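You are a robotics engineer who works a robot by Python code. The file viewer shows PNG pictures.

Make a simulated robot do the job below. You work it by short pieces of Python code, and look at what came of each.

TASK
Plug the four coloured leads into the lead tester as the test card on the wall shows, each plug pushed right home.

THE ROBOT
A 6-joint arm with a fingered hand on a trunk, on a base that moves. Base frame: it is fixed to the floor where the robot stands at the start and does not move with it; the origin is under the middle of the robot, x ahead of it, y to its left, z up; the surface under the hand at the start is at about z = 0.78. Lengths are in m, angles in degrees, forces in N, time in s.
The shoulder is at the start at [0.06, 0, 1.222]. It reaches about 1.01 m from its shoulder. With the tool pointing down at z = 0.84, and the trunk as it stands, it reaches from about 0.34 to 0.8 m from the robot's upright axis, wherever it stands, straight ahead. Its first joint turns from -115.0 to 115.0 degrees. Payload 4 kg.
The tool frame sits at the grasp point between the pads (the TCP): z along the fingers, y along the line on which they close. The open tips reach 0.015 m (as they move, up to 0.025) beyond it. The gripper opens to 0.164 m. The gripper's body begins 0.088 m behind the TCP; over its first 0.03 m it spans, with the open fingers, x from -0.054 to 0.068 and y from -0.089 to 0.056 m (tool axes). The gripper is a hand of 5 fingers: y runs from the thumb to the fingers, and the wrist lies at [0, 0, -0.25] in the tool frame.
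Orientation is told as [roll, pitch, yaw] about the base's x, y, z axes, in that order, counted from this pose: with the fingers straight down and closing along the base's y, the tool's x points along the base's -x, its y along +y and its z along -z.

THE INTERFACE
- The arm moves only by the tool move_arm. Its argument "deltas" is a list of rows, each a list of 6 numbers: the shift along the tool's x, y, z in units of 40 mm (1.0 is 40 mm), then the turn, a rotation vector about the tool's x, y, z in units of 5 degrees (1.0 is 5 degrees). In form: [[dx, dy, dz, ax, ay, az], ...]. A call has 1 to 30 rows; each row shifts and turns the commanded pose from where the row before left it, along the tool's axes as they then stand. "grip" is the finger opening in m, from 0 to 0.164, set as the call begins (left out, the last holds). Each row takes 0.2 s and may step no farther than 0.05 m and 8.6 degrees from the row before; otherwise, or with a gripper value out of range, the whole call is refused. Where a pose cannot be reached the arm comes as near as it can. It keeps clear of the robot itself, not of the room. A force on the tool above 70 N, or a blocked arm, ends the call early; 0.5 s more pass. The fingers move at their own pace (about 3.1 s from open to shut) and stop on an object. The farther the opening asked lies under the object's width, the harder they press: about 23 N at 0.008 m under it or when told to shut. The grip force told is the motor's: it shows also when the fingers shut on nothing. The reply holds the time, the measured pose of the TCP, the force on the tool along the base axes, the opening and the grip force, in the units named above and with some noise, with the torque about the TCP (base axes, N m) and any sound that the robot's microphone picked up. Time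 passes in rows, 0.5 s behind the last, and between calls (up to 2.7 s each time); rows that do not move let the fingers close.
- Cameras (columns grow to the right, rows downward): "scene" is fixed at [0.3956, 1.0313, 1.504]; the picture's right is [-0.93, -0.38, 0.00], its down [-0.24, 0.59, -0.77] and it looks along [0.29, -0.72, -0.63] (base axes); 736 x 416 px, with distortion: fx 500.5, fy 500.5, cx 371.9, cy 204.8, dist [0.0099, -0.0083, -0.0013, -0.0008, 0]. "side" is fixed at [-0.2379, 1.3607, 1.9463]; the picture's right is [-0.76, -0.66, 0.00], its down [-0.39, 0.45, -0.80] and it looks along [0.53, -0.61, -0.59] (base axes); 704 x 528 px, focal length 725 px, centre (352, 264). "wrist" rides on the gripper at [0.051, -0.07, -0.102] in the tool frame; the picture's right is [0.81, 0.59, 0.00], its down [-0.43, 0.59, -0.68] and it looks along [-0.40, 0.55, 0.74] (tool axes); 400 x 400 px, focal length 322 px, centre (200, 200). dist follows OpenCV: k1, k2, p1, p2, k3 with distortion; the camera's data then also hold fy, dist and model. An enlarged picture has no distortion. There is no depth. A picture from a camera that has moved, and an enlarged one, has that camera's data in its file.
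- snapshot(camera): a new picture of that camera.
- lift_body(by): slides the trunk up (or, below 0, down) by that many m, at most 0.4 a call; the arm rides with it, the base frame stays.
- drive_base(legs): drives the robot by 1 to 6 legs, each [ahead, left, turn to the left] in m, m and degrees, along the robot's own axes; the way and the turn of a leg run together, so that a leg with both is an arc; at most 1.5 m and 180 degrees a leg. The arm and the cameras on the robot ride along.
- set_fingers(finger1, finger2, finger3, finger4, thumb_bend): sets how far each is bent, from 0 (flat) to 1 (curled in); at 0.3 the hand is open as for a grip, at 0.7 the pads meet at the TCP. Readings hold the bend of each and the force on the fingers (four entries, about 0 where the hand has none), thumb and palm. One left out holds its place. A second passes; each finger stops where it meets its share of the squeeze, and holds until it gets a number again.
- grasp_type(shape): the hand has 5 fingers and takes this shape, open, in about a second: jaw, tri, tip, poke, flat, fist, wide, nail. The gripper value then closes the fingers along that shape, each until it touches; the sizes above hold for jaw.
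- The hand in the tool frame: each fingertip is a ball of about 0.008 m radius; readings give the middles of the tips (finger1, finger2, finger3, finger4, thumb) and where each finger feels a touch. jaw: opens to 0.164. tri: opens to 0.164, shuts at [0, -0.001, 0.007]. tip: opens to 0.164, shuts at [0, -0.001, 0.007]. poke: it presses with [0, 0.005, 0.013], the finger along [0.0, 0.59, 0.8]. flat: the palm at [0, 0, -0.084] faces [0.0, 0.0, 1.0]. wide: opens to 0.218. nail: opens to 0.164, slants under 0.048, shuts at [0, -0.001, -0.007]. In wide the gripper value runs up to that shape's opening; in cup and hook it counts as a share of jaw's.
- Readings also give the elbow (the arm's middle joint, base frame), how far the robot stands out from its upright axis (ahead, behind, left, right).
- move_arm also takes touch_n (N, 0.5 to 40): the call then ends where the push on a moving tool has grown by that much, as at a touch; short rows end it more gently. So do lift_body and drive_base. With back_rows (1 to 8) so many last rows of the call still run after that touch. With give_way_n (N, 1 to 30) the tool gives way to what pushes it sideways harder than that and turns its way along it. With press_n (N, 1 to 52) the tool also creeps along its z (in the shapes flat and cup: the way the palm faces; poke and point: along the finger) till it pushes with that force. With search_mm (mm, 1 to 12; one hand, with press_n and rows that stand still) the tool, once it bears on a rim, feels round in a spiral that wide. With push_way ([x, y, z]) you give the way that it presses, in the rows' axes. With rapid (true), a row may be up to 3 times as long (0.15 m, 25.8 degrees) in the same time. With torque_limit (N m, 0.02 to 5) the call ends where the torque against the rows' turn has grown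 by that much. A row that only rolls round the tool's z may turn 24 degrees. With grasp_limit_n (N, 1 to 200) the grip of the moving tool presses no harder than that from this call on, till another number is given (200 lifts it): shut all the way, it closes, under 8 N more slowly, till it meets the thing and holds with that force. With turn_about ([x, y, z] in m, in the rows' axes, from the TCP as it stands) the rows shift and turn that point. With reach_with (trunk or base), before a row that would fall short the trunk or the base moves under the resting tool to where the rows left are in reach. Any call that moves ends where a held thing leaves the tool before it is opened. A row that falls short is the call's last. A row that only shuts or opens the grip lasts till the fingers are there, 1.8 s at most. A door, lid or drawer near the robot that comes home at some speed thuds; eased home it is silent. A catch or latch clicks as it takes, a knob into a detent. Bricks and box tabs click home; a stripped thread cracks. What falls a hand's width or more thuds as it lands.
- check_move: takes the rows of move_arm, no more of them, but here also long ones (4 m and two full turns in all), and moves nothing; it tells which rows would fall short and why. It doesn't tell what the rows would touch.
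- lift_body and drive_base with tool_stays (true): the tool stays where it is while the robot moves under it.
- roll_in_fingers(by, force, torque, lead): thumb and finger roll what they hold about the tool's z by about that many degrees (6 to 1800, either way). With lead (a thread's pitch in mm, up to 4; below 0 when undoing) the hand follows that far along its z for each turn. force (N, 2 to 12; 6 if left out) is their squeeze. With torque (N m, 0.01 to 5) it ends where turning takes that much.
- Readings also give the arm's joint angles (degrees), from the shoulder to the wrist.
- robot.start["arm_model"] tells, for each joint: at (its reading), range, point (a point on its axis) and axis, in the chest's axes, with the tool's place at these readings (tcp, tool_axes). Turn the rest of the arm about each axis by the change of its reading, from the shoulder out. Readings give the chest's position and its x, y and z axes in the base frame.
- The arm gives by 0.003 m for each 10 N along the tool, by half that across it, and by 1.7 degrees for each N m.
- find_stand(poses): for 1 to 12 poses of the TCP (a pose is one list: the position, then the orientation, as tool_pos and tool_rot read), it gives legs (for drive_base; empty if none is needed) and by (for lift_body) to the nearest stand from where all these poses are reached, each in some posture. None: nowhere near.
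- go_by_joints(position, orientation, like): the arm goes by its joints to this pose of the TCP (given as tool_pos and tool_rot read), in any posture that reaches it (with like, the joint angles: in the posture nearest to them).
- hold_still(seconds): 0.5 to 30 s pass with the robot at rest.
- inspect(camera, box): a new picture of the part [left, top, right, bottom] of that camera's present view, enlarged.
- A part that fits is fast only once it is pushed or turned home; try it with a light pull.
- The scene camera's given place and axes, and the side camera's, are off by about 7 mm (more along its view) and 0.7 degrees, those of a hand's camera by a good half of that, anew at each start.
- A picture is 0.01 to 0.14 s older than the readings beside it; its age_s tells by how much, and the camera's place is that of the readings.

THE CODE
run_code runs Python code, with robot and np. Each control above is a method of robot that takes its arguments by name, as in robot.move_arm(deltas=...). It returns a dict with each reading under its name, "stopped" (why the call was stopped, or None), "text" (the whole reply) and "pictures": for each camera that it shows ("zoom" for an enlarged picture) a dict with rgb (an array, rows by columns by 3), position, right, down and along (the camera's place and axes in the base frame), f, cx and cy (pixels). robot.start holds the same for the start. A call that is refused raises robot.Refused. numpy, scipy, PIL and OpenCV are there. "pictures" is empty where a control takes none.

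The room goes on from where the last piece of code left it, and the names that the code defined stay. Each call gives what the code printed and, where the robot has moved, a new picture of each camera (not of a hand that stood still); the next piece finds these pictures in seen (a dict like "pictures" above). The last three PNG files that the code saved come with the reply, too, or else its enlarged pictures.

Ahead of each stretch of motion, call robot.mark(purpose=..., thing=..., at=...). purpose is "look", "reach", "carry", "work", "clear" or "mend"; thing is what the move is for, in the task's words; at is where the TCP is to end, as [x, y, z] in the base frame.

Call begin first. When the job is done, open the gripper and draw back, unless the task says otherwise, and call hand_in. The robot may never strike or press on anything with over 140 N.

Request:
begin()

```text
The code runs in /workdir/runs/start0.
time: 0.0
tool_pos: [0.4666, 0.1276, 1.1002]
tool_rot: [0.0, 0.0, 0.0]
contact_force: [0.2, 0.6, 0.0]
moment: [0.01, 0.0, 0.01]
opening: 0.1641
gripper_force: 0.1
shape: jaw
bend: [0.3, 0.3, 0.3, 0.3, 0.3]
finger forces: [0.0, 0.0, 0.0, 0.1, 0.0, 0.0]
fingertips: [[0.0853, -0.0284, 0.0058], [0.0528, 0.0729, 0.0072], [-0.0538, 0.0725, 0.0076], [-0.084, -0.0278, 0.0063], [0.0004, -0.0898, 0.007]]
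joint angles: [-17.1, 6.9, 0.0, 120.7, 0.0, 52.4, -72.9]
elbow: [0.1358, 0.0226, 1.5647]
trunk travel left (down, up): [-0.75, 0.24]
robot x, y, heading: [-0.0016, 0.0003, 0.0]
stands out: [0.564, 0.308, 0.308, 0.308]
chest position: [0.0003, 0.0012, 1.2204]
chest axes: [[1.0, 0.0, -0.0009], [0.0, 1.0, -0.0012], [0.0009, 0.0012, 1.0]]
at 0 s; pictures: scene, wrist, side
```

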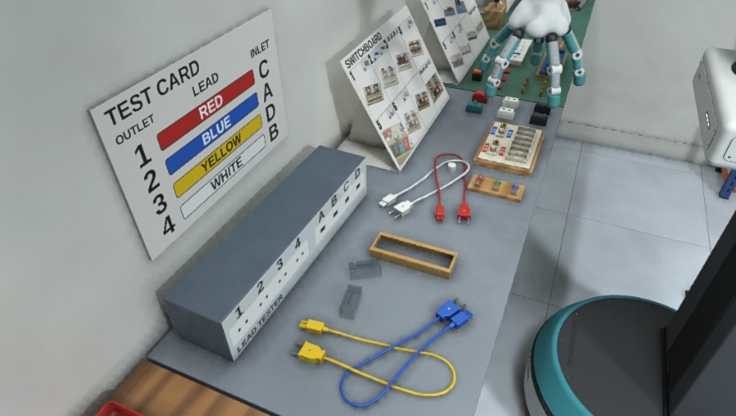

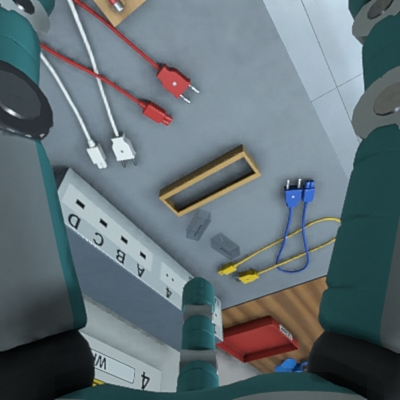

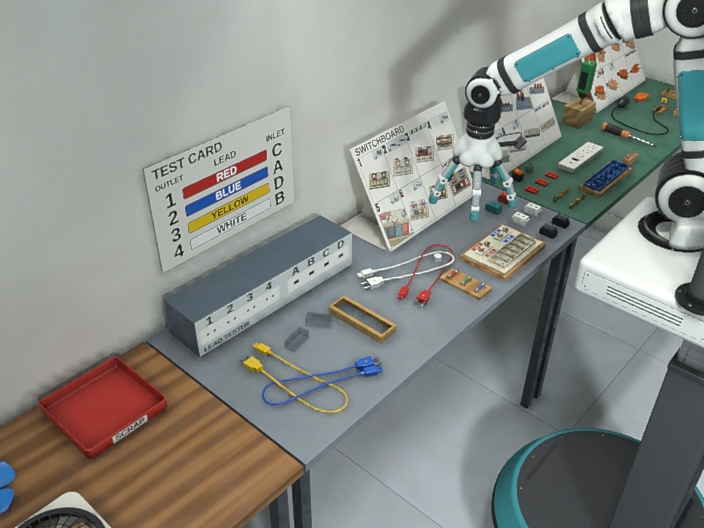

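```python
from PIL import Image
import cv2, json
print({k:v for k,v in robot.start.items() if k not in('pictures','text')})
for k,p in robot.start['pictures'].items():
    print(k,{a:b for a,b in p.items() if a!='rgb'})
def zoom(cam,box,name=None):
    r=robot.inspect(camera=cam,box=box)
    p=r['pictures']['zoom']
    if name: Image.fromarray(p['rgb']).save(name)
    return p
z1=zoom('scene',[80,0,310,260],'a.png')
z2=zoom('scene',[210,150,390,370],'b.png')
z3=zoom('scene',[280,280,490,416],'c.png')
print({a:b for a,b in z3.items() if a!='rgb'}, z3['rgb'].shape)
```

```text
{'stopped': None, 'time': 0.0, 'tool_pos': [0.4666, 0.1276, 1.1002], 'tool_rot': [0.0, 0.0, 0.0], 'contact_force': [0.2, 0.6, 0.0], 'moment': [0.01, 0.0, 0.01], 'opening': 0.1641, 'gripper_force': 0.1, 'shape': 'jaw', 'bend': [0.3, 0.3, 0.3, 0.3, 0.3], 'finger forces': [0.0, 0.0, 0.0, 0.1, 0.0, 0.0], 'fingertips': [[0.0853, -0.0284, 0.0058], [0.0528, 0.0729, 0.0072], [-0.0538, 0.0725, 0.0076], [-0.084, -0.0278, 0.0063], [0.0004, -0.0898, 0.007]], 'joint angles': [-17.1, 6.9, 0.0, 120.7, 0.0, 52.4, -72.9], 'elbow': [0.1358, 0.0226, 1.5647], 'trunk travel left (down, up)': [-0.75, 0.24], 'robot x, y, heading': [-0.0016, 0.0003, 0.0], 'stands out': [0.564, 0.308, 0.308, 0.308], 'chest position': [0.0003, 0.0012, 1.2204], 'chest axes': [[1.0, 0.0, -0.0009], [0.0, 1.0, -0.0012], [0.0009, 0.0012, 1.0]], 'arm_model': {'at': [-17.12, 6.94, 0.0, 120.71, 0.01, 52.35, -72.89], 'range': [[-112.0, 112.0], [-18.0, 155.0], [0.0, 0.0], [2.0, 147.0], [-164.0, 164.0], [-81.0, 81.0], [-172.0, 172.0]], 'point': [[0.059, -0.0014, -0.0996], [0.0589, -0.0015, 0.0004], [0.071, 0.0021, 0.1055], [0.1363, 0.022, 0.346], [0.2569, 0.0592, 0.298], [0.4651, 0.1235, 0.1303], [0.4652, 0.1236, 0.0603]], 'axis': [[0.0009, 0.0012, -1.0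], [-0.2943, 0.9557, 0.0009], [0.0, 0.0, 0.0], [-0.2943, 0.9557, 0.0009], [0.7573, 0.2338, -0.6098], [-0.2942, 0.9557, 0.0011], [0.001, 0.0014, -1.0]], 'slides': [False, False, False, False, False, False, False], 'tcp': [0.4653, 0.1238, -0.1197], 'tool_axes': [[-1.0, -0.0001, -0.001], [-0.0001, 1.0, 0.0014], [0.001, 0.0014, -1.0]]}}
scene {'position': array([0.3956, 1.0313, 1.504 ]), 'right': array([-0.9263, -0.3769,  0.    ]), 'down': array([-0.239 ,  0.5875, -0.7731]), 'along': array([ 0.2914, -0.7161, -0.6343]), 'f': 500.5, 'cx': 371.9, 'cy': 204.8, 'fy': 500.5, 'dist': array([ 0.0099, -0.0083, -0.0013, -0.0008,  0.    ]), 'model': 'radial', 'age_s': 0.064}
wrist {'position': array([0.4155, 0.0551, 1.2035]), 'right': array([-0.8091,  0.5877,  0.0011]), 'down': array([0.4332, 0.595 , 0.6769]), 'along': array([ 0.3972,  0.5481, -0.736 ]), 'f': 321.7, 'cx': 200.0, 'cy': 200.0, 'age_s': 0.029}
side {'position': array([-0.2379,  1.3607,  1.9463]), 'right': array([-0.755 , -0.6557,  0.    ]), 'down': array([-0.3901,  0.4492, -0.8038]), 'along': array([ 0.527 , -0.6069, -0.5949]), 'f': 725.3, 'cx': 352.0, 'cy': 264.0, 'age_s': 0.096}
{'position': array([0.3956, 1.0313, 1.504 ]), 'right': array([-0.9263, -0.3769,  0.    ]), 'down': array([-0.239 ,  0.5875, -0.7731]), 'along': array([ 0.2914, -0.7161, -0.6343]), 'f': 1530.2, 'cx': 327.7, 'cy': -229.9, 'age_s': 0.064} (416, 736, 3)
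at 0 s; pictures: a.png, b.png, c.png
```

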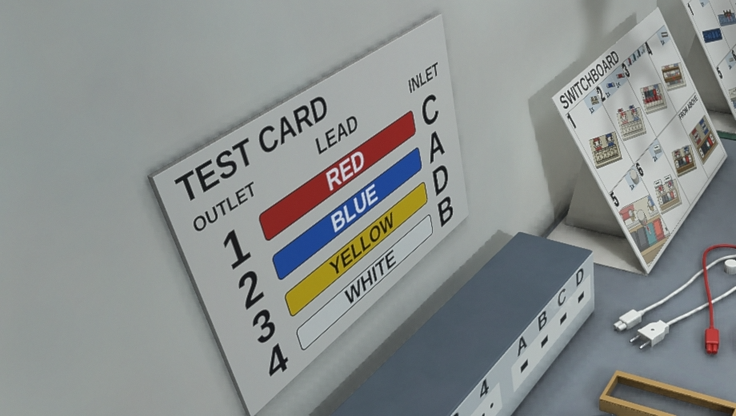

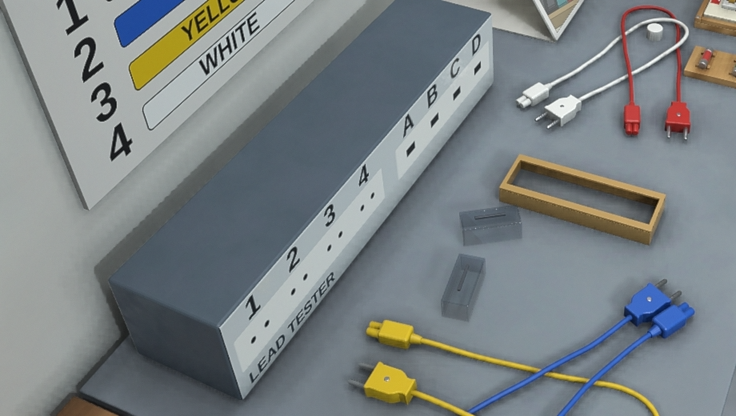

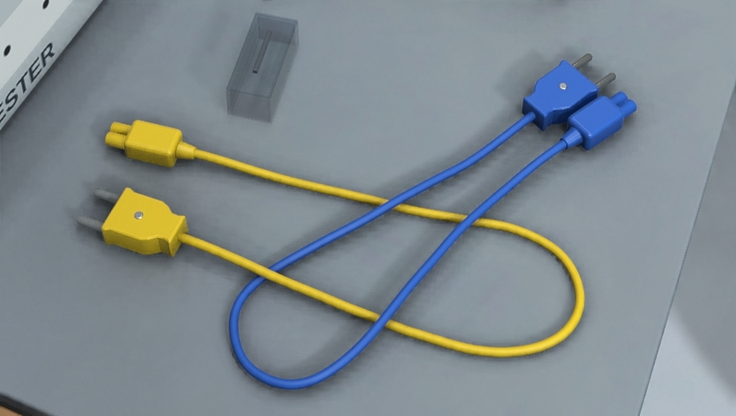

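```python
z4=zoom('scene',[370,145,490,230],'a.png')
z5=zoom('scene',[295,165,385,255],'b.png')
z6=zoom('scene',[215,230,325,365],'c.png')
```

```text
at 0 s; pictures: a.png, b.png, c.png
```

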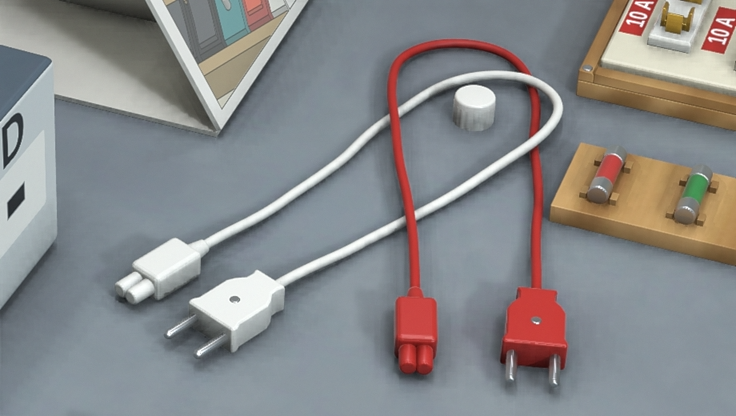

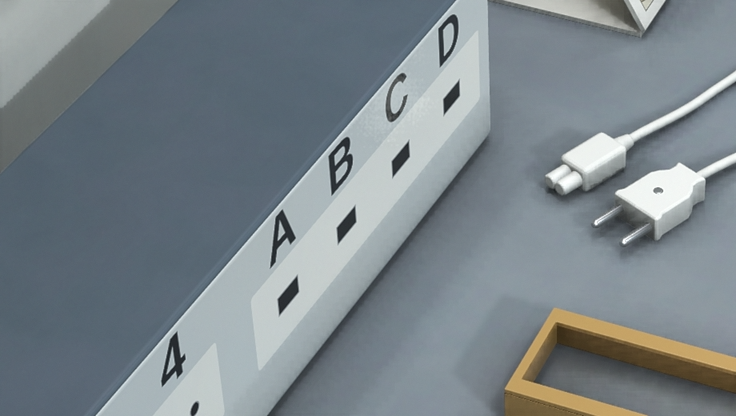

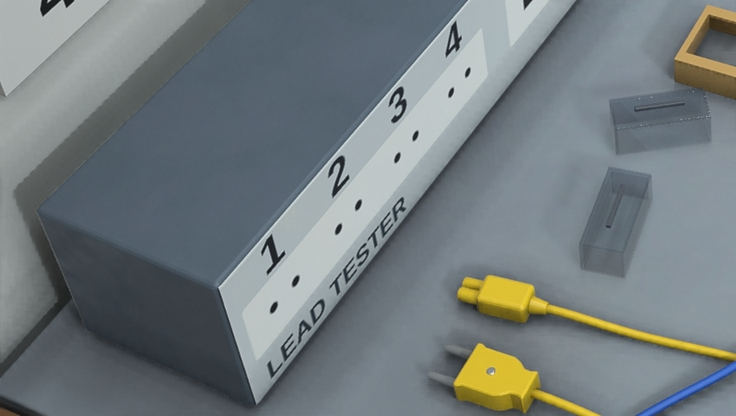

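```python
s1=zoom('side',[345,230,475,320],'a.png')
s2=zoom('side',[230,325,395,425],'b.png')
s3=zoom('side',[185,220,365,365],'c.png')
```

```text
at 0 s; pictures: a.png, b.png, c.png
```

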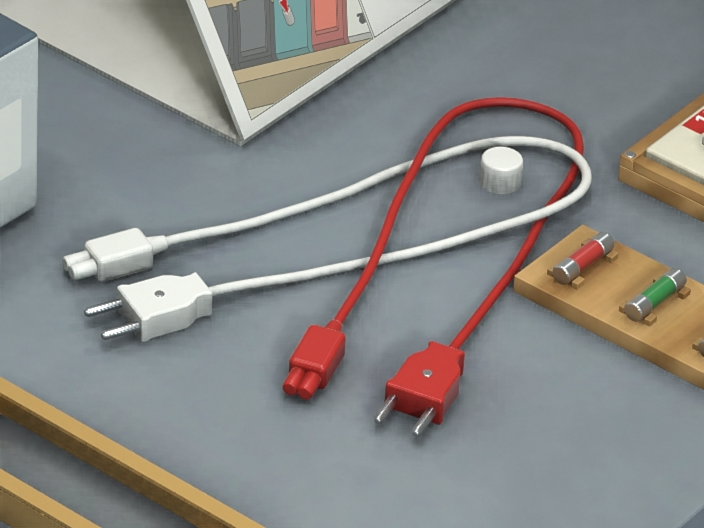

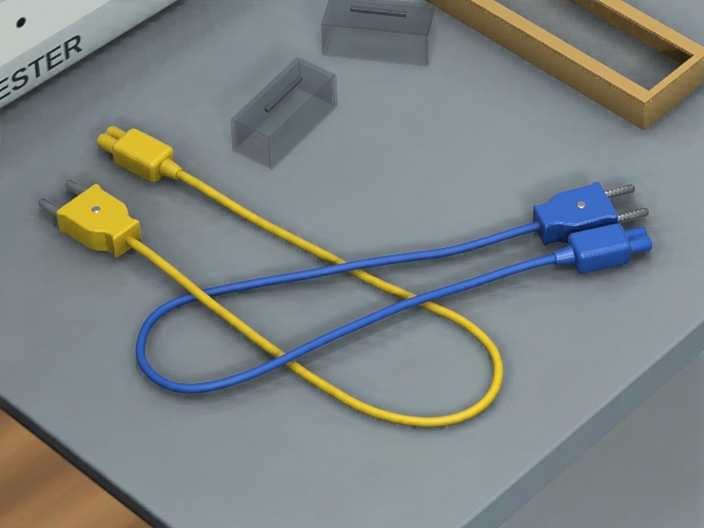

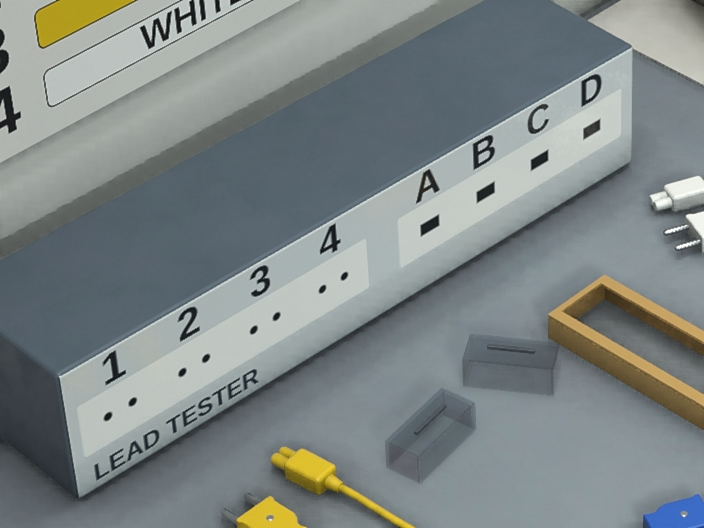

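```python
from scipy.spatial.transform import Rotation as Rot
from scipy.optimize import least_squares
np.set_printoptions(precision=4,suppress=True,linewidth=150)
def ray(p,u,v):
    x=(u-p['cx'])/p['f']; y=(v-p['cy'])/p.get('fy',p['f'])
    if 'dist' in p and p['dist'] is not None:
        xy=cv2.undistortPoints(np.array([[[x,y]]],float),np.eye(3),np.array(p['dist'],float))[0,0]; x,y=xy
    d=p['along']+x*p['right']+y*p['down']
    return np.array(p['position']),d/np.linalg.norm(d)
def onz(p,u,v,z):
    o,d=ray(p,u,v); return o+d*(z-o[2])/d[2]
def tri(*obs):
    A=np.zeros((3,3));b=np.zeros(3);rs=[]
    for p,u,v in obs:
        o,d=ray(p,u,v);M=np.eye(3)-np.outer(d,d);A+=M;b+=M@o;rs.append((o,M))
    X=np.linalg.solve(A,b)
    return X,[round(float(np.linalg.norm(M@(X-o))),4) for o,M in rs]
def proj(p,X):
    d=np.asarray(X,float)-p['position']; z=d@p['along']
    return np.array([p['cx']+p['f']*(d@p['right'])/z,p['cy']+p['f']*(d@p['down'])/z]).T
pts={'1a':((z6,274,307),(s3,108,416)),'1b':((z6,295.5,281),(s3,133,401)),
'2a':((z6,338.5,229.5),(s3,182,372)),'2b':((z6,358.5,205),(s3,206,358)),
'3a':((z6,397,157.5),(s3,253.5,329.5)),'3b':((z6,415.5,135.5),(s3,276,316)),
'4a':((z6,451,92.5),(s3,322,289)),'4b':((z6,467.5,72),(s3,344.5,276)),
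'A':((z5,288.5,296),(s3,430,225)),'B':((z5,346.5,224),(s3,485.5,192)),'C':((z5,401,158),(s3,539.5,160)),'D':((z5,451.5,97),(s3,592,129)),
'tl':((z6,219,287),(s3,62,376)),'bl':((z6,254,405),(s3,79,497)),'br':((z5,490,133),(s3,631,162)),
'Yscrew':((z3,138,215),(s2,96,209.5)),'Bscrew':((z3,563,86),(s2,581.5,205)),'Wscrew':((z4,235,299),(s1,160,293.5)),'Rscrew':((z4,537,320.5),(s1,427.5,373)),
'cap':((z4,474,96),(s1,502,158)),
}
for k,o in pts.items(): print(k,*tri(*o))
```

```text
1a [0.724  0.7081 0.934 ] [0.0006, 0.0006]
1b [0.7233 0.691  0.9335] [0.0002, 0.0002]
2a [0.7221 0.6561 0.9322] [0.0012, 0.0012]
2b [0.7224 0.6378 0.9303] [0.0016, 0.0016]
3a [0.7231 0.6007 0.9269] [0.0026, 0.0026]
3b [0.7226 0.5832 0.9261] [0.003, 0.003]
4a [0.7236 0.545  0.9219] [0.0038, 0.0038]
4b [0.7247 0.5252 0.9189] [0.0042, 0.0042]
A [0.725  0.4505 0.9125] [0.0057, 0.0057]
B [0.7256 0.3986 0.9082] [0.0061, 0.0061]
C [0.7255 0.347  0.9045] [0.0066, 0.0066]
D [0.7255 0.2946 0.9003] [0.0072, 0.0072]
tl [0.7234 0.7346 0.9815] [0.0001, 0.0001]
bl [0.7315 0.7298 0.8824] [0.0019, 0.0019]
br [0.7229 0.2578 0.854 ] [0.0068, 0.0068]
Yscrew [0.6427 0.6655 0.8736] [0.0, 0.0]
Bscrew [0.4778 0.4914 0.8512] [0.0024, 0.0024]
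Wscrew [0.6357 0.273  0.8575] [0.0059, 0.0059]
Rscrew [0.5165 0.2313 0.8501] [0.0052, 0.0052]
cap [0.5855 0.0775 0.8487] [0.0067, 0.0067]
at 0 s; pictures: none, as the robot has not moved
```

```python
w1=zoom('wrist',[40,30,210,200],'a.png')
w2=zoom('wrist',[50,160,230,340],'b.png')
w3=zoom('wrist',[180,140,350,310],'c.png')
print({a:b for a,b in w3.items() if a!='rgb'}, w3['rgb'].shape)
```

```text
{'position': array([0.4155, 0.0551, 1.2035]), 'right': array([-0.8091,  0.5877,  0.0011]), 'down': array([0.4332, 0.595 , 0.6769]), 'along': array([ 0.3972,  0.5481, -0.736 ]), 'f': 756.9, 'cx': 47.1, 'cy': 141.2, 'age_s': 0.029} (400, 400, 3)
at 0 s; pictures: a.png, b.png, c.png
```

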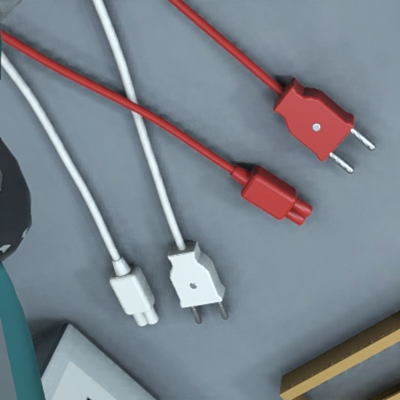

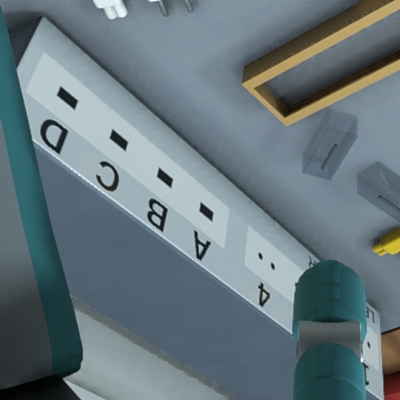

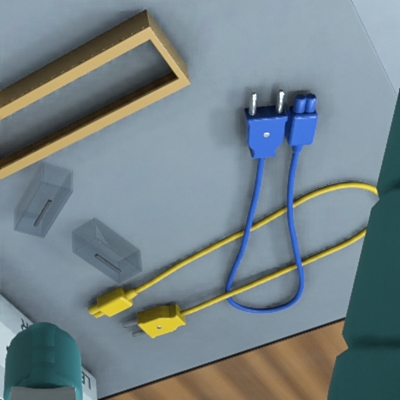

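```python
SZ={'scene':(736,416),'side':(704,528),'wrist':(400,400)}
BASE={k:robot.start['pictures'][k] for k in SZ}
def mosaic(cam,box,s=5):
    W,H=SZ[cam]; tw,th=W/s,H/s
    l,t,r,b=box
    f=BASE[cam]['f']*s; cx=(BASE[cam]['cx']-l)*s; cy=(BASE[cam]['cy']-t)*s
    ow,oh=int((r-l)*s),int((b-t)*s)
    acc=np.zeros((oh,ow,3));wt=np.zeros((oh,ow))
    nx=max(1,int(np.ceil((r-l-4)/(tw-4))));ny=max(1,int(np.ceil((b-t-4)/(th-4))))
    xs=np.linspace(l,r-tw,nx) if nx>1 else [(l+r-tw)/2]
    ys=np.linspace(t,b-th,ny) if ny>1 else [(t+b-th)/2]
    for y in ys:
        for x in xs:
            x=min(max(x,0),W-tw);y=min(max(y,0),H-th)
            p=zoom(cam,[float(x),float(y),float(x+tw),float(y+th)])
            k=f/p['f']
            # pixel centres at +0.5
            M=np.array([[k,0,cx-k*p['cx']+0.5*k-0.5],[0,k,cy-k*p['cy']+0.5*k-0.5]])
            im=cv2.warpAffine(p['rgb'].astype(np.float32),M,(ow,oh),flags=cv2.INTER_LINEAR,borderMode=cv2.BORDER_REPLICATE)
            m=np.zeros((H,W),np.float32);m[1:-1,1:-1]=1
            m=cv2.warpAffine(m,M,(ow,oh))
            acc+=im*m[...,None];wt+=m
    q={k:p[k] for k in('position','right','down','along')}
    q.update(f=f,cx=cx,cy=cy,rgb=(acc/np.maximum(wt,1e-6)[...,None]).clip(0,255).astype(np.uint8),cam=cam)
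    return q
import time
t0=time.time()
MS=mosaic('scene',[140,130,540,416],5)
MD=mosaic('side',[140,200,510,480],5)
MW=mosaic('wrist',[40,0,360,340],5)
print(time.time()-t0)
Image.fromarray(MS['rgb']).save('a.png');Image.fromarray(MD['rgb']).save('b.png');Image.fromarray(MW['rgb']).save('c.png')
```

```text
49.571390867233276
at 0 s; pictures: a.png, b.png, c.png
```

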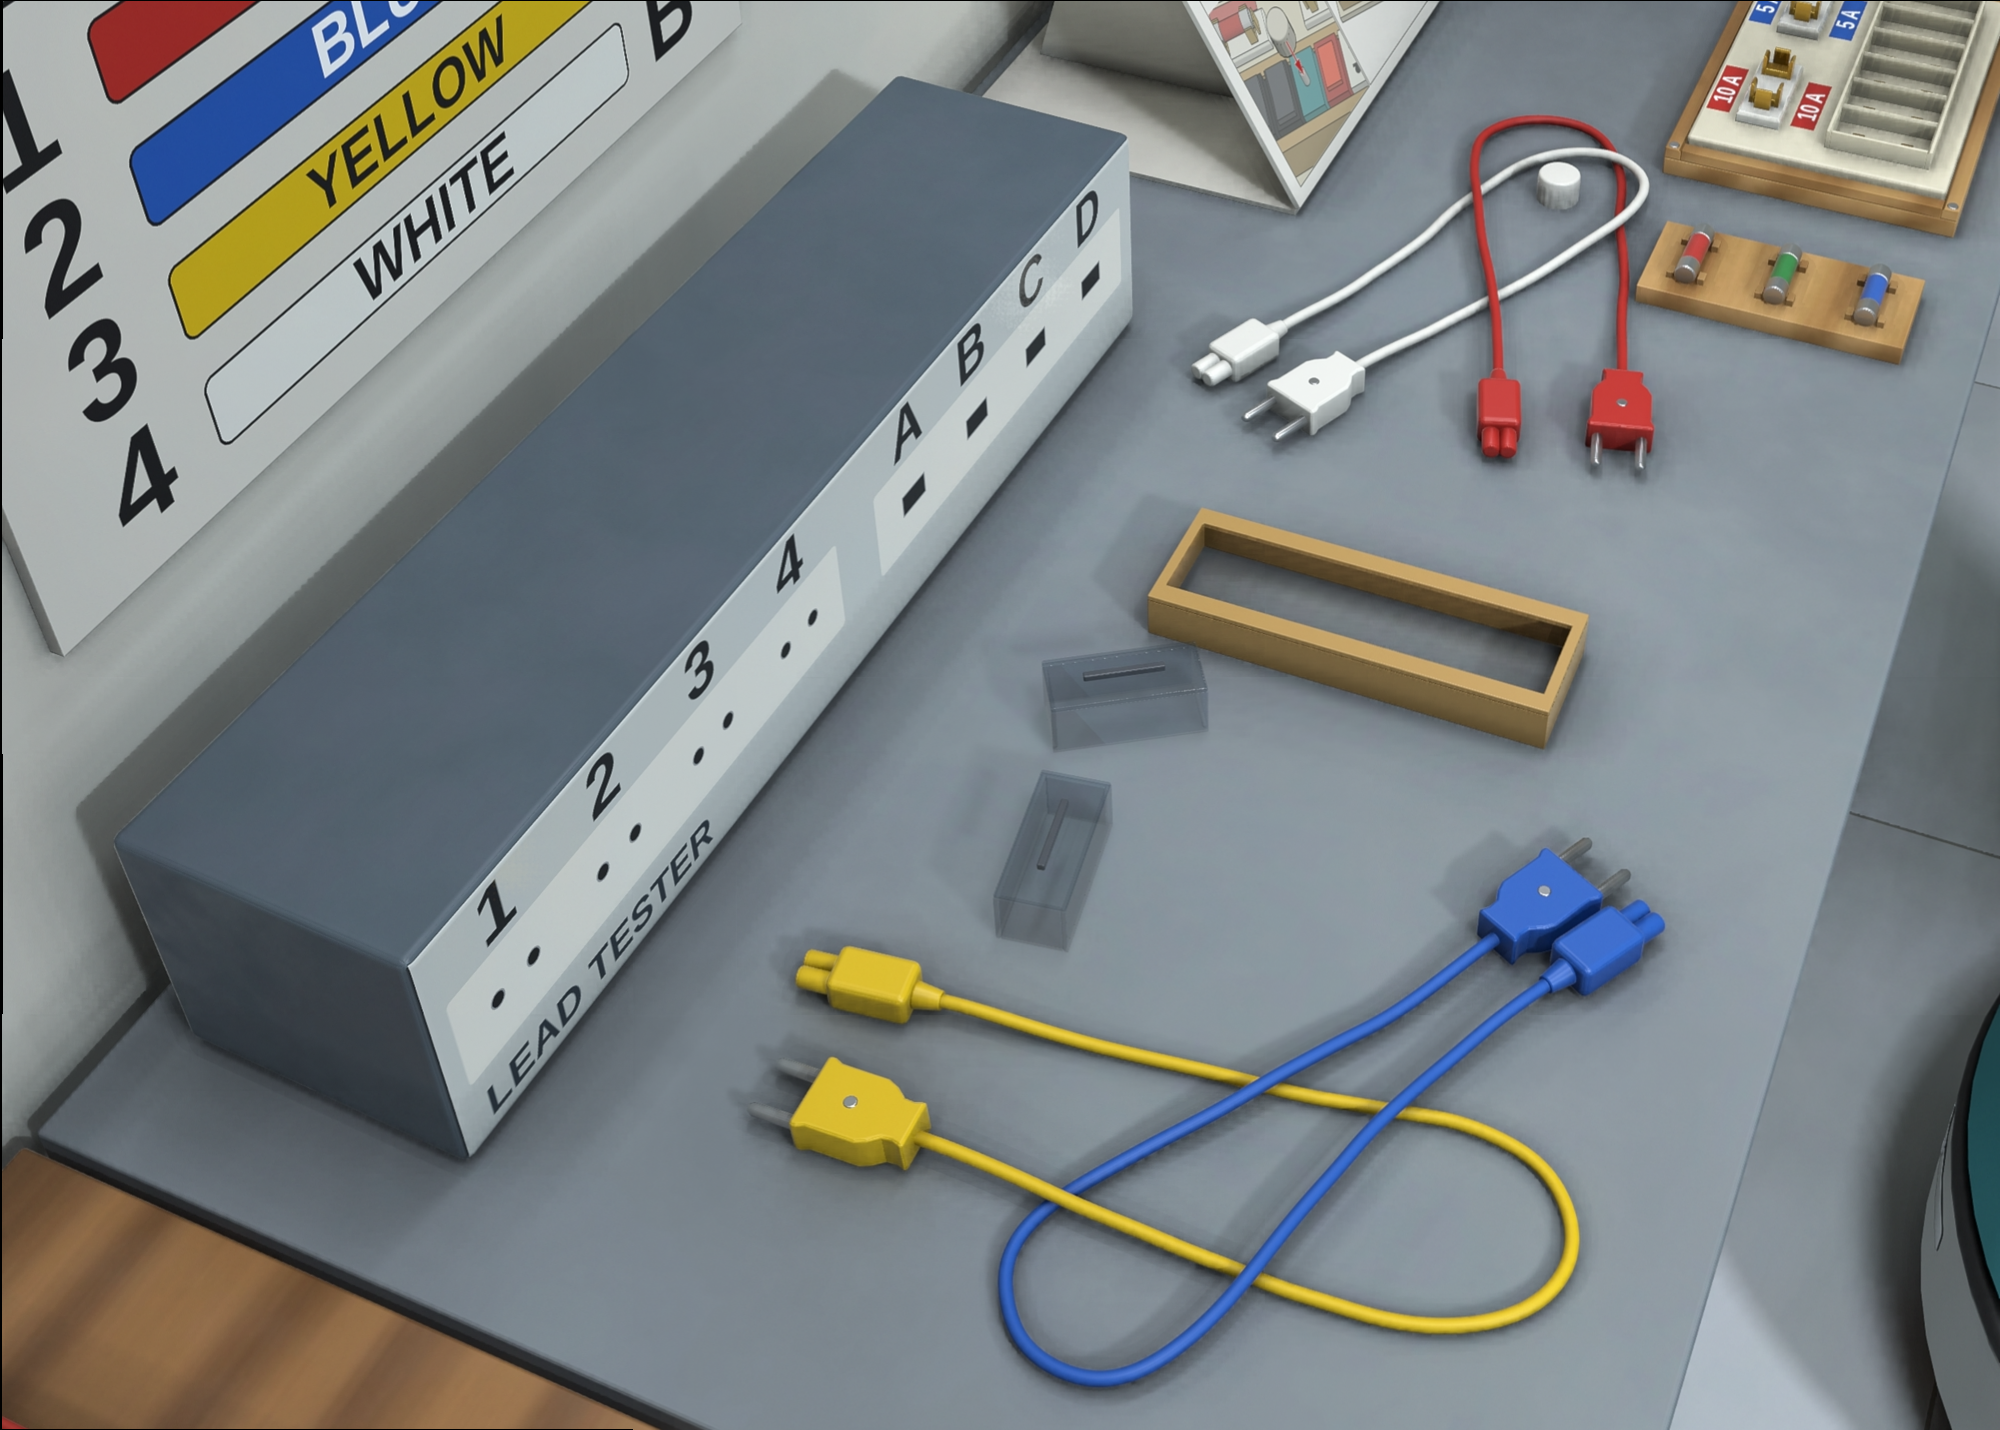

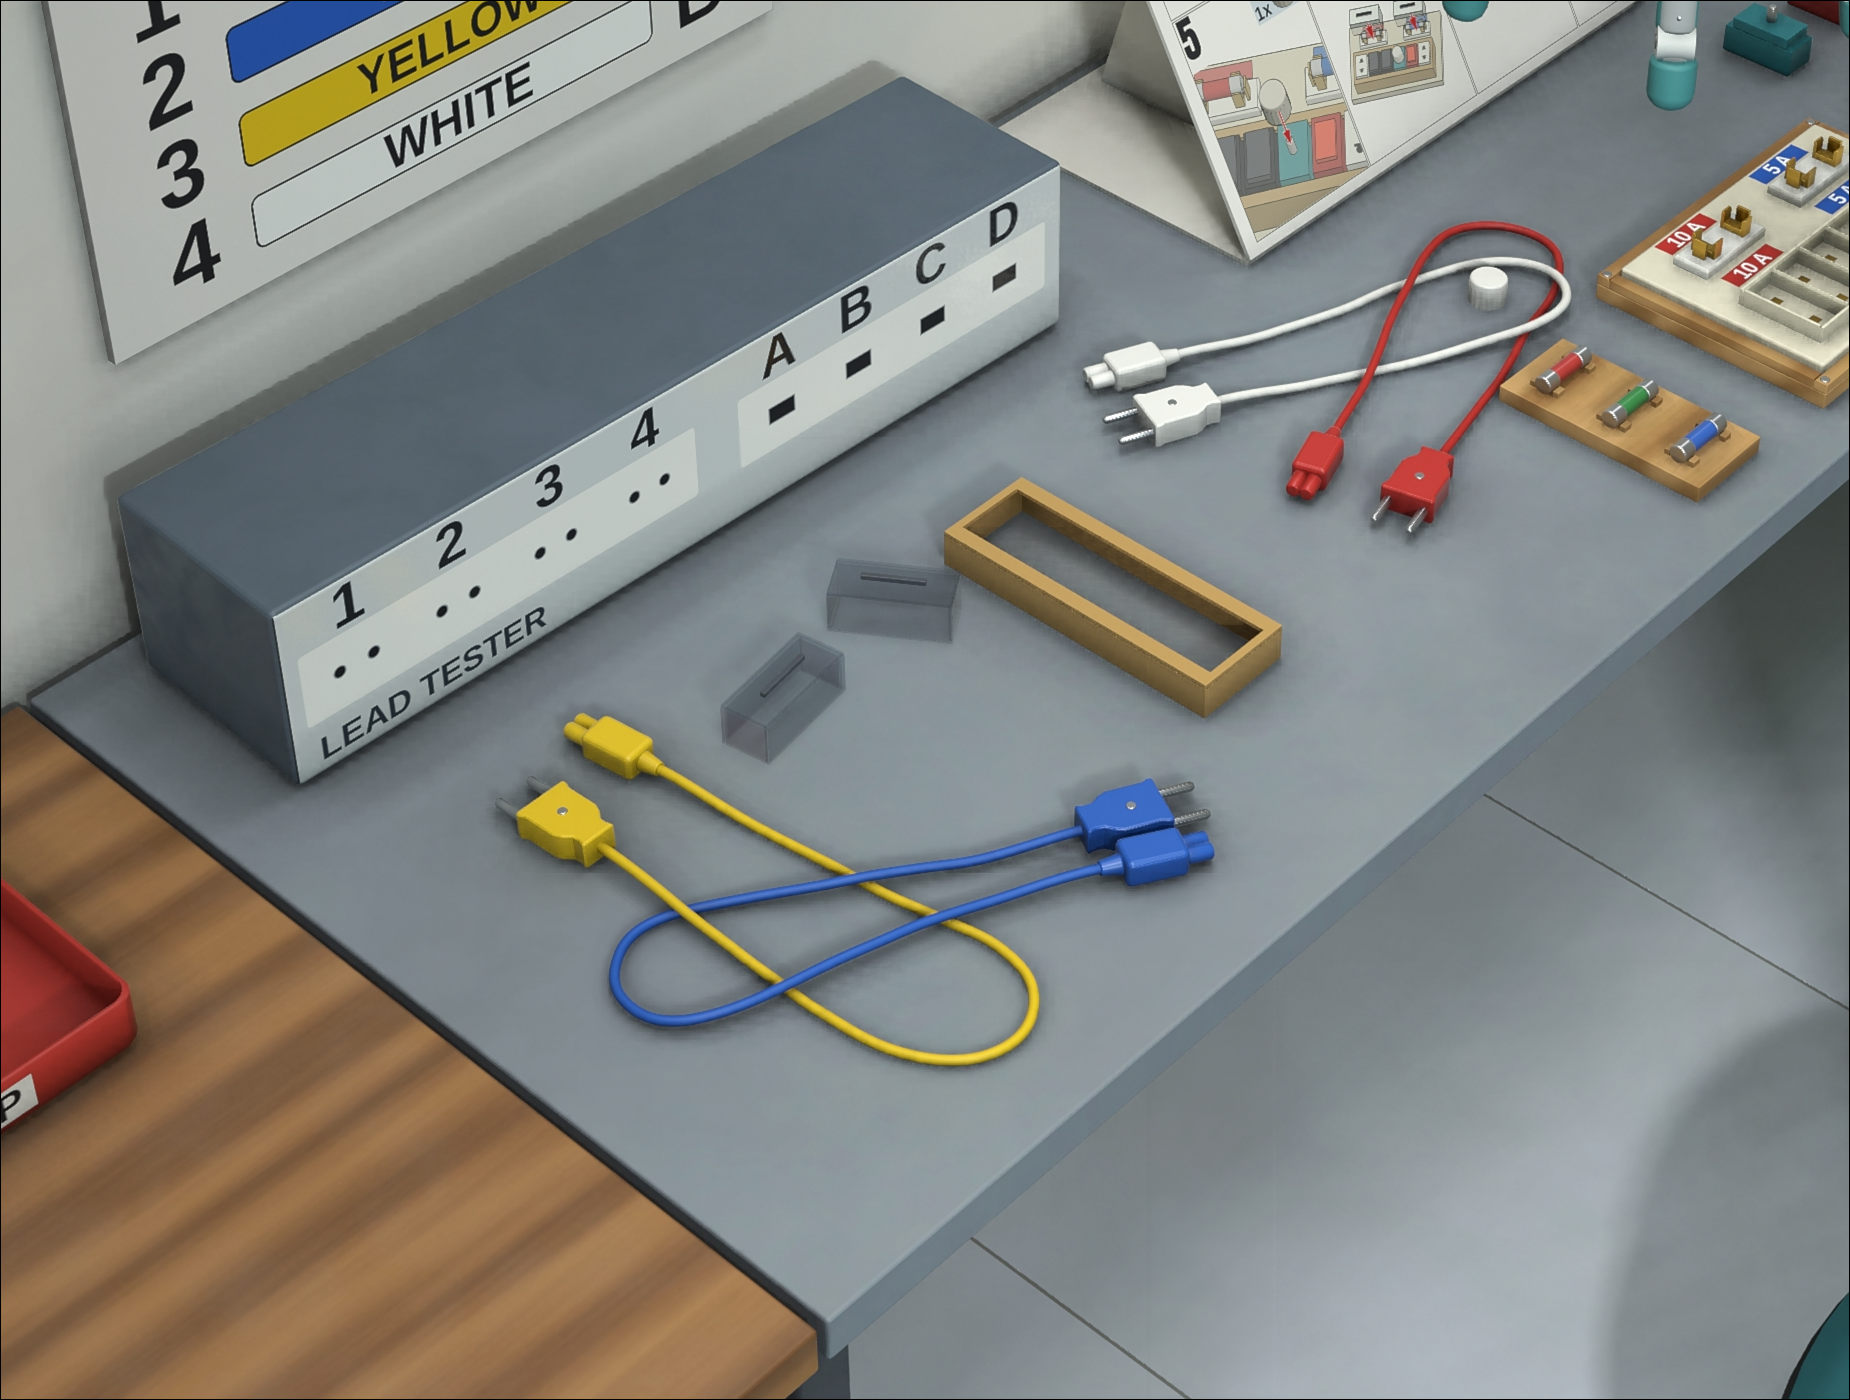

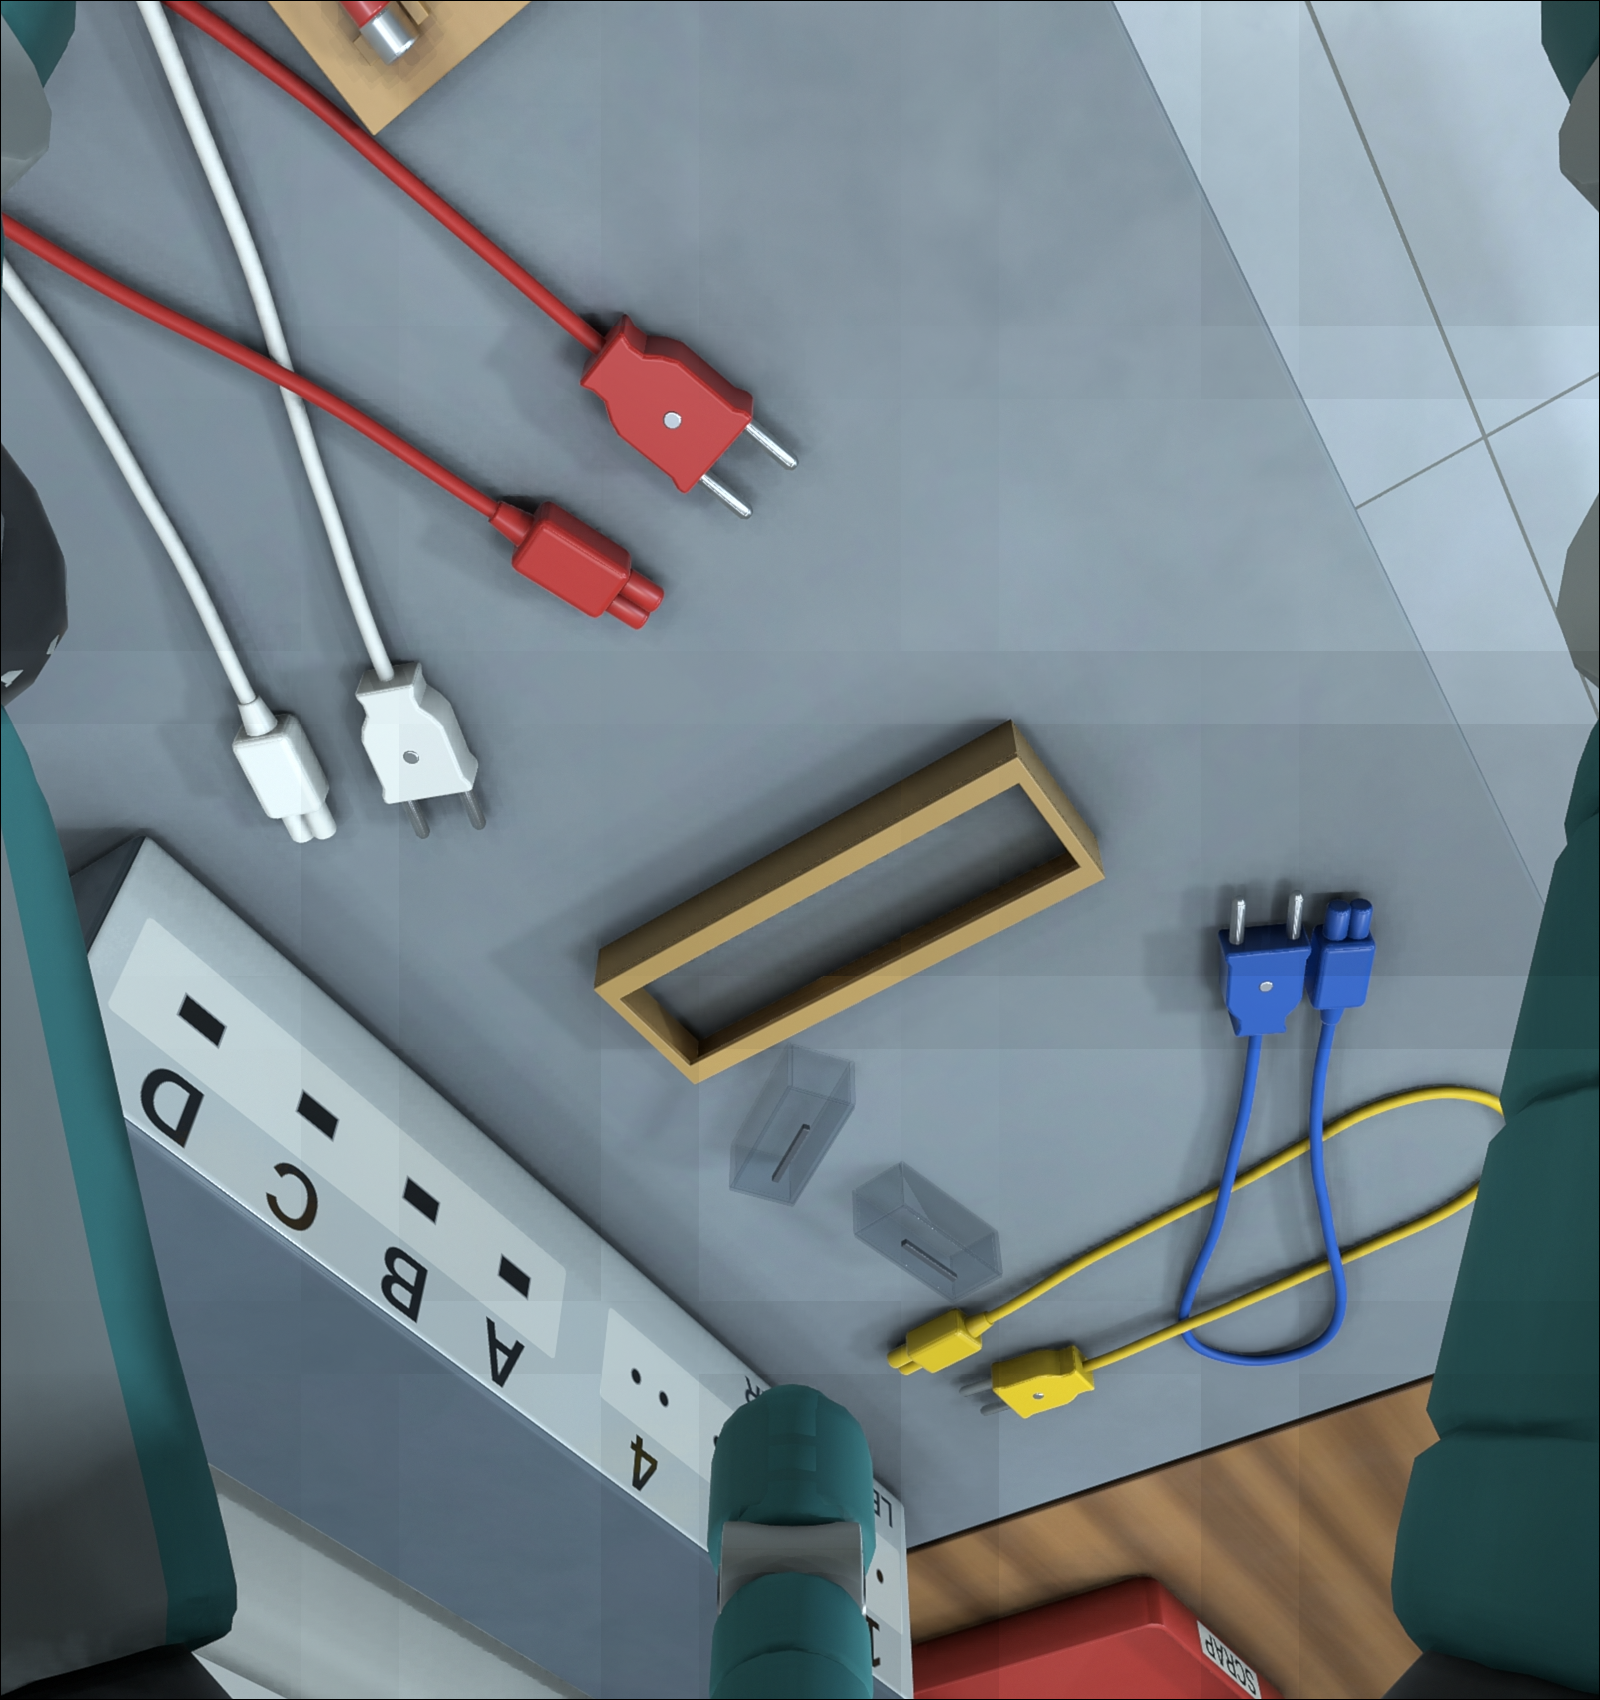

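```python
def cen(p,u,v,r=22,dark=True):
    g=p['rgb'].astype(float).mean(2)
    u0,v0=int(u),int(v)
    w=g[max(v0-r,0):v0+r+1,max(u0-r,0):u0+r+1]
    if not dark: w=255-w
    lo=np.percentile(w,1); hi=np.percentile(w,70)
    m=(w<(lo+hi)/2).astype(np.uint8)
    n,lab,st,c=cv2.connectedComponentsWithStats(m)
    ds=[np.hypot(*(c[i]+[max(u0-r,0),max(v0-r,0)]-[u,v])) if st[i,4]>4 else 1e9 for i in range(1,n)]
    i=1+int(np.argmin(ds))
    return tuple(c[i]+[max(u0-r,0)+0.5,max(v0-r,0)+0.5])
OB={
'1a':{'S':(498,998),'D':(340,671),'W':(880,1576)},'1b':{'S':(533,956),'D':(374,652)},
'2a':{'S':(603,871),'D':(442,611)},'2b':{'S':(635,832),'D':(474,592)},
'3a':{'S':(698,756),'D':(540,552)},'3b':{'S':(728,719),'D':(571,534)},
'4a':{'S':(785,650),'D':(634,497),'W':(663,1399)},'4b':{'S':(813,617),'D':(664,479),'W':(636,1376)},
'A':{'S':(914,495),'D':(782,409),'W':(514,1276)},'B':{'S':(977,419),'D':(859,364),'W':(420,1200)},
'C':{'S':(1035,347),'D':(932,320),'W':(317,1115)},'D':{'S':(1090,280),'D':(1004,277),'W':(201,1020)}}
CAM0={'S':MS,'D':MD,'W':MW}
for k,o in OB.items():
    for c in o:
        n=cen(CAM0[c],*o[c],r=32 if len(k)==1 else 12); print(k,c,np.array(n)-o[c]); o[c]=n
man={
'Ys':{'S':(850.5,1102),'D':(562.5,811),'W':(1038,1395)},'Bs':{'S':(1544.5,890.5),'D':(1131,805),'W':(1266.5,986.5)},
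'Ws':{'S':(1314,381),'D':(1172.5,402),'W':(411,757.5)},'Rs':{'S':(1622,403),'D':(1419.5,476.5),'W':(672.5,420.5)},
'f1':{'S':(1201,509),'D':(1022,477),'W':(594,988)},'f2':{'S':(1588,615),'D':(1282,626),'W':(1018,756)},
'f3':{'S':(1549,713),'D':(1205,686),'W':(1105,877)},'f4':{'S':(1148,597),'D':(944,532),'W':(695,1084)},
't_f3':{'S':(1544,748),'D':(1204,717)},'t_f2':{'D':(1280,658),'W':(1011,719)},'t_f4':{'S':(1149,632),'D':(945,563)},
't_br':{'S':(1132,322),'D':(1058,322),'W':(146,836)},'t_bl':{'S':(469,1158),'D':(301,784),'W':(903,1503)},
'tl':{'S':(408,964),'D':(274,615)},'tr':{'S':(1129,137),'D':(1060,165)},
'fb':{'S':(1637,285),'D':(1500,383),'W':(374,135)},
'tile':{'S':None},
}
del man['tile']
OB.update(man)
def adj(p,x):
    R=Rot.from_rotvec(x[3:6]).as_matrix()
    q=dict(p);q['position']=p['position']+x[:3]
    for k in('right','down','along'): q[k]=R@p[k]
    return q
names=list(OB)
X0=np.array([tri(*[(CAM0[c],*uv) for c,uv in OB[k].items()])[0] for k in names])
holes=['1a','1b','2a','2b','3a','3b','4a','4b','A','B','C','D']
def res(x):
    cams={c:adj(CAM0[c],x[6*i:6*i+6]) for i,c in enumerate('SDW')}
    P=dict(zip(names,x[18:].reshape(-1,3)))
    r=[]
    for i,c in enumerate('SDW'):
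        sp,sr=(0.005,0.5) if c!='W' else (0.0027,0.28)
        r+=list(x[6*i:6*i+3]/sp)+list(np.degrees(x[6*i+3:6*i+6])/sr)
    for k in names:
        s=0.5 if k in holes else (1 if k.endswith('s') else 2.5)
        for c,uv in OB[k].items(): r+=list((proj(cams[c],P[k])-uv)/s)
    def same(ks,s):
        z=np.array([P[k][2] for k in ks]); return list((z-z.mean())/s)
    r+=same(holes,0.0002)+same(['f1','f2','f3','f4'],0.0005)+same([k for k in names if k.startswith('t_')],0.001)+same(['Ys','Bs','Ws','Rs'],0.001)+same(['tl','tr'],0.001)
    r+=list((P['tl']-P['t_bl'])[:2]/0.001)+list((P['tr']-P['t_br'])[:2]/0.001)
    return np.array(r)
sol=least_squares(res,np.r_[np.zeros(18),X0.ravel()],loss='soft_l1')
print(sol.cost); print(sol.x[:18].reshape(3,6)*[1000,1000,1000,57.3,57.3,57.3])
P=dict(zip(names,sol.x[18:].reshape(-1,3)))
CAM={c:adj(CAM0[c],sol.x[6*i:6*i+6]) for i,c in enumerate('SDW')}
for k in names: print(k,P[k],[np.round(proj(CAM[c],P[k])-uv,1) for c,uv in OB[k].items()])
```

```text
1a S [0.1    1.1138]
1a D [-0.0556  0.9778]
1a W [-0.0455  0.1909]
1b S [0.7409 0.0547]
1b D [-0.1136 -0.1364]
2a S [0.252 0.724]
2a D [0.0529 0.4412]
2b S [0.3852 0.7541]
2b D [0.7651 0.0783]
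3a S [ 0.7364 -0.1   ]
3a D [0.225 1.2  ]
3b S [0.     1.3774]
3b D [0.5132 0.5921]
4a S [0.7292 0.3125]
4a D [0.5    0.2808]
4a W [0.9302 0.0581]
4b S [-0.3901  0.6099]
4b D [0.5533 0.3667]
4b W [0.2423 0.4691]
A S [-0.054 -0.289]
A D [-0.0421  0.5605]
A W [0.4754 0.7381]
B S [-0.0633 -0.6024]
B D [-0.3352  0.0055]
B W [1.2079 0.2553]
C S [0.6869 0.0727]
C D [0.5206 0.1618]
C W [0.6822 0.4044]
D S [0.5    0.6773]
D D [0.45   0.4206]
D W [1.023  0.6459]
7.291047822706096
[[ 5.9083 -0.7033 -0.9069  0.2064 -0.4161  0.365 ]
 [ 0.925   2.0315 -1.2776 -0.0377  0.666   0.021 ]
 [-1.6027 -0.3486  0.6383  0.0459 -0.0394  0.4417]]
1a [0.7957 0.6541 0.8328] [array([-0. , -0.1]), array([-0.,  0.]), array([0.1, 0.1])]
1b [0.7945 0.6352 0.8329] [array([-0., -0.]), array([0. , 0.1])]
2a [0.7923 0.5963 0.8329] [array([-0.1,  0.1]), array([ 0.1, -0. ])]
2b [0.7913 0.5774 0.8329] [array([ 0., -0.]), array([-0.1,  0. ])]
3a [0.7891 0.5384 0.8329] [array([-0. ,  0.1]), array([ 0.1, -0.1])]
3b [0.7881 0.5196 0.8329] [array([ 0., -0.]), array([-0.,  0.])]
4a [0.7859 0.4807 0.8329] [array([0. , 0.1]), array([-0., -0.]), array([-0., -0.])]
4b [0.7849 0.4618 0.8329] [array([0. , 0.1]), array([-0.1, -0. ]), array([-0., -0.])]
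A [0.7807 0.3855 0.8329] [array([-0.,  0.]), array([ 0., -0.]), array([-0., -0.])]
B [0.7778 0.3337 0.8329] [array([ 0., -0.]), array([-0. ,  0.1]), array([-0., -0.])]
C [0.7749 0.2819 0.8329] [array([-0.1,  0.1]), array([ 0.2, -0.1]), array([-0.,  0.])]
D [0.7721 0.2301 0.8329] [array([-0. , -0.1]), array([0. , 0.1]), array([-0.,  0.])]
Ys [0.6875 0.6223 0.7928] [array([ 0. , -0.1]), array([-0. ,  0.1]), array([0. , 0.1])]
Bs [0.4992 0.4513 0.7935] [array([ 0. , -0.1]), array([-0.4,  0. ]), array([ 0.1, -0.3])]
Ws [0.6721 0.2125 0.7926] [array([ 0.1, -0. ]), array([0., 0.]), array([-0.1,  0.1])]
Rs [0.5414 0.1766 0.7929] [array([-0. ,  0.2]), array([-0.2, -0.5]), array([ 0.1, -0.1])]
f1 [0.6853 0.3144 0.798 ] [array([ 0.8, -1. ]), array([-0.1,  0.3]), array([-0.,  1.])]
f2 [0.5197 0.316  0.7983] [array([0.5, 1. ]), array([-0.4,  0.1]), array([-0.7, -0.3])]
f3 [0.5203 0.3725 0.7982] [array([-0.7,  0.3]), array([0.3, 0.4]), array([-0. , -0.4])]
f4 [0.6859 0.3712 0.7981] [array([-0. , -0.6]), array([ 0.1, -0.1]), array([0.4, 0.3])]
t_f3 [0.5199 0.3735 0.78  ] [array([ 0.5, -0.1]), array([-0.5, -0.2])]
t_f2 [0.5194 0.3157 0.7793] [array([ 0.7, -2. ]), array([0.6, 0.7])]
t_f4 [0.6847 0.3728 0.78  ] [array([ 0.7, -0.2]), array([-0.9, -0.2])]
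t_br [0.7712 0.1884 0.7805] [array([-1. , -1.8]), array([-0.3,  0.8]), array([ 1.2, -1.9])]
t_bl [0.7988 0.682  0.7806] [array([ 0.6, -0. ]), array([-0.5,  1. ]), array([-1.4, -0.6])]
tl [0.7988 0.6818 0.8833] [array([ 0.1, -0.2]), array([-0.5,  0.6])]
tr [0.7709 0.1883 0.8831] [array([-0.8,  0.3]), array([-0. , -0.7])]
fb [0.5573 0.0836 0.7882] [array([ 0.5, -0.7]), array([0.7, 2. ]), array([-0.5,  0.5])]
at 0 s; pictures: none, as the robot has not moved
```

```python
def ortho(p,z,xr=(0.38,0.92),yr=(-0.08,0.74),res=0.0005,grid=0.05):
    # up = +x, left = +y
    xs=np.arange(xr[1],xr[0],-res);ys=np.arange(yr[1],yr[0],-res)
    Y,X=np.meshgrid(ys,xs)
    uv=proj(p,np.stack([X.ravel(),Y.ravel(),np.full(X.size,z)],1)).reshape(*X.shape,2).astype(np.float32)-0.5
    im=cv2.remap(p['rgb'],uv[...,0],uv[...,1],cv2.INTER_LINEAR).copy()
    if grid:
        for gx in np.arange(np.ceil(xr[0]/grid)*grid,xr[1],grid):
            v=int(round((xr[1]-gx)/res)); im[max(v,0):v+1]=im[max(v,0):v+1]*0.6; cv2.putText(im,'%.2f'%gx,(2,v-2),0,0.45,(255,255,0),1)
        for gy in np.arange(np.ceil(yr[0]/grid)*grid,yr[1],grid):
            u=int(round((yr[1]-gy)/res)); im[:,max(u,0):u+1]=im[:,max(u,0):u+1]*0.6; cv2.putText(im,'%.2f'%gy,(u+2,14),0,0.45,(255,255,0),1)
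    return im
Image.fromarray(ortho(CAM['S'],0.784)).save('a.png')
Image.fromarray(ortho(CAM['W'],0.792,(0.48,0.74),(0.1,0.28),0.0002,0.02)).save('b.png')
Image.fromarray(ortho(CAM['S'],0.792,(0.44,0.74),(0.4,0.68),0.0002,0.02)).save('c.png')
```

```text
at 0 s; pictures: a.png, b.png, c.png
```

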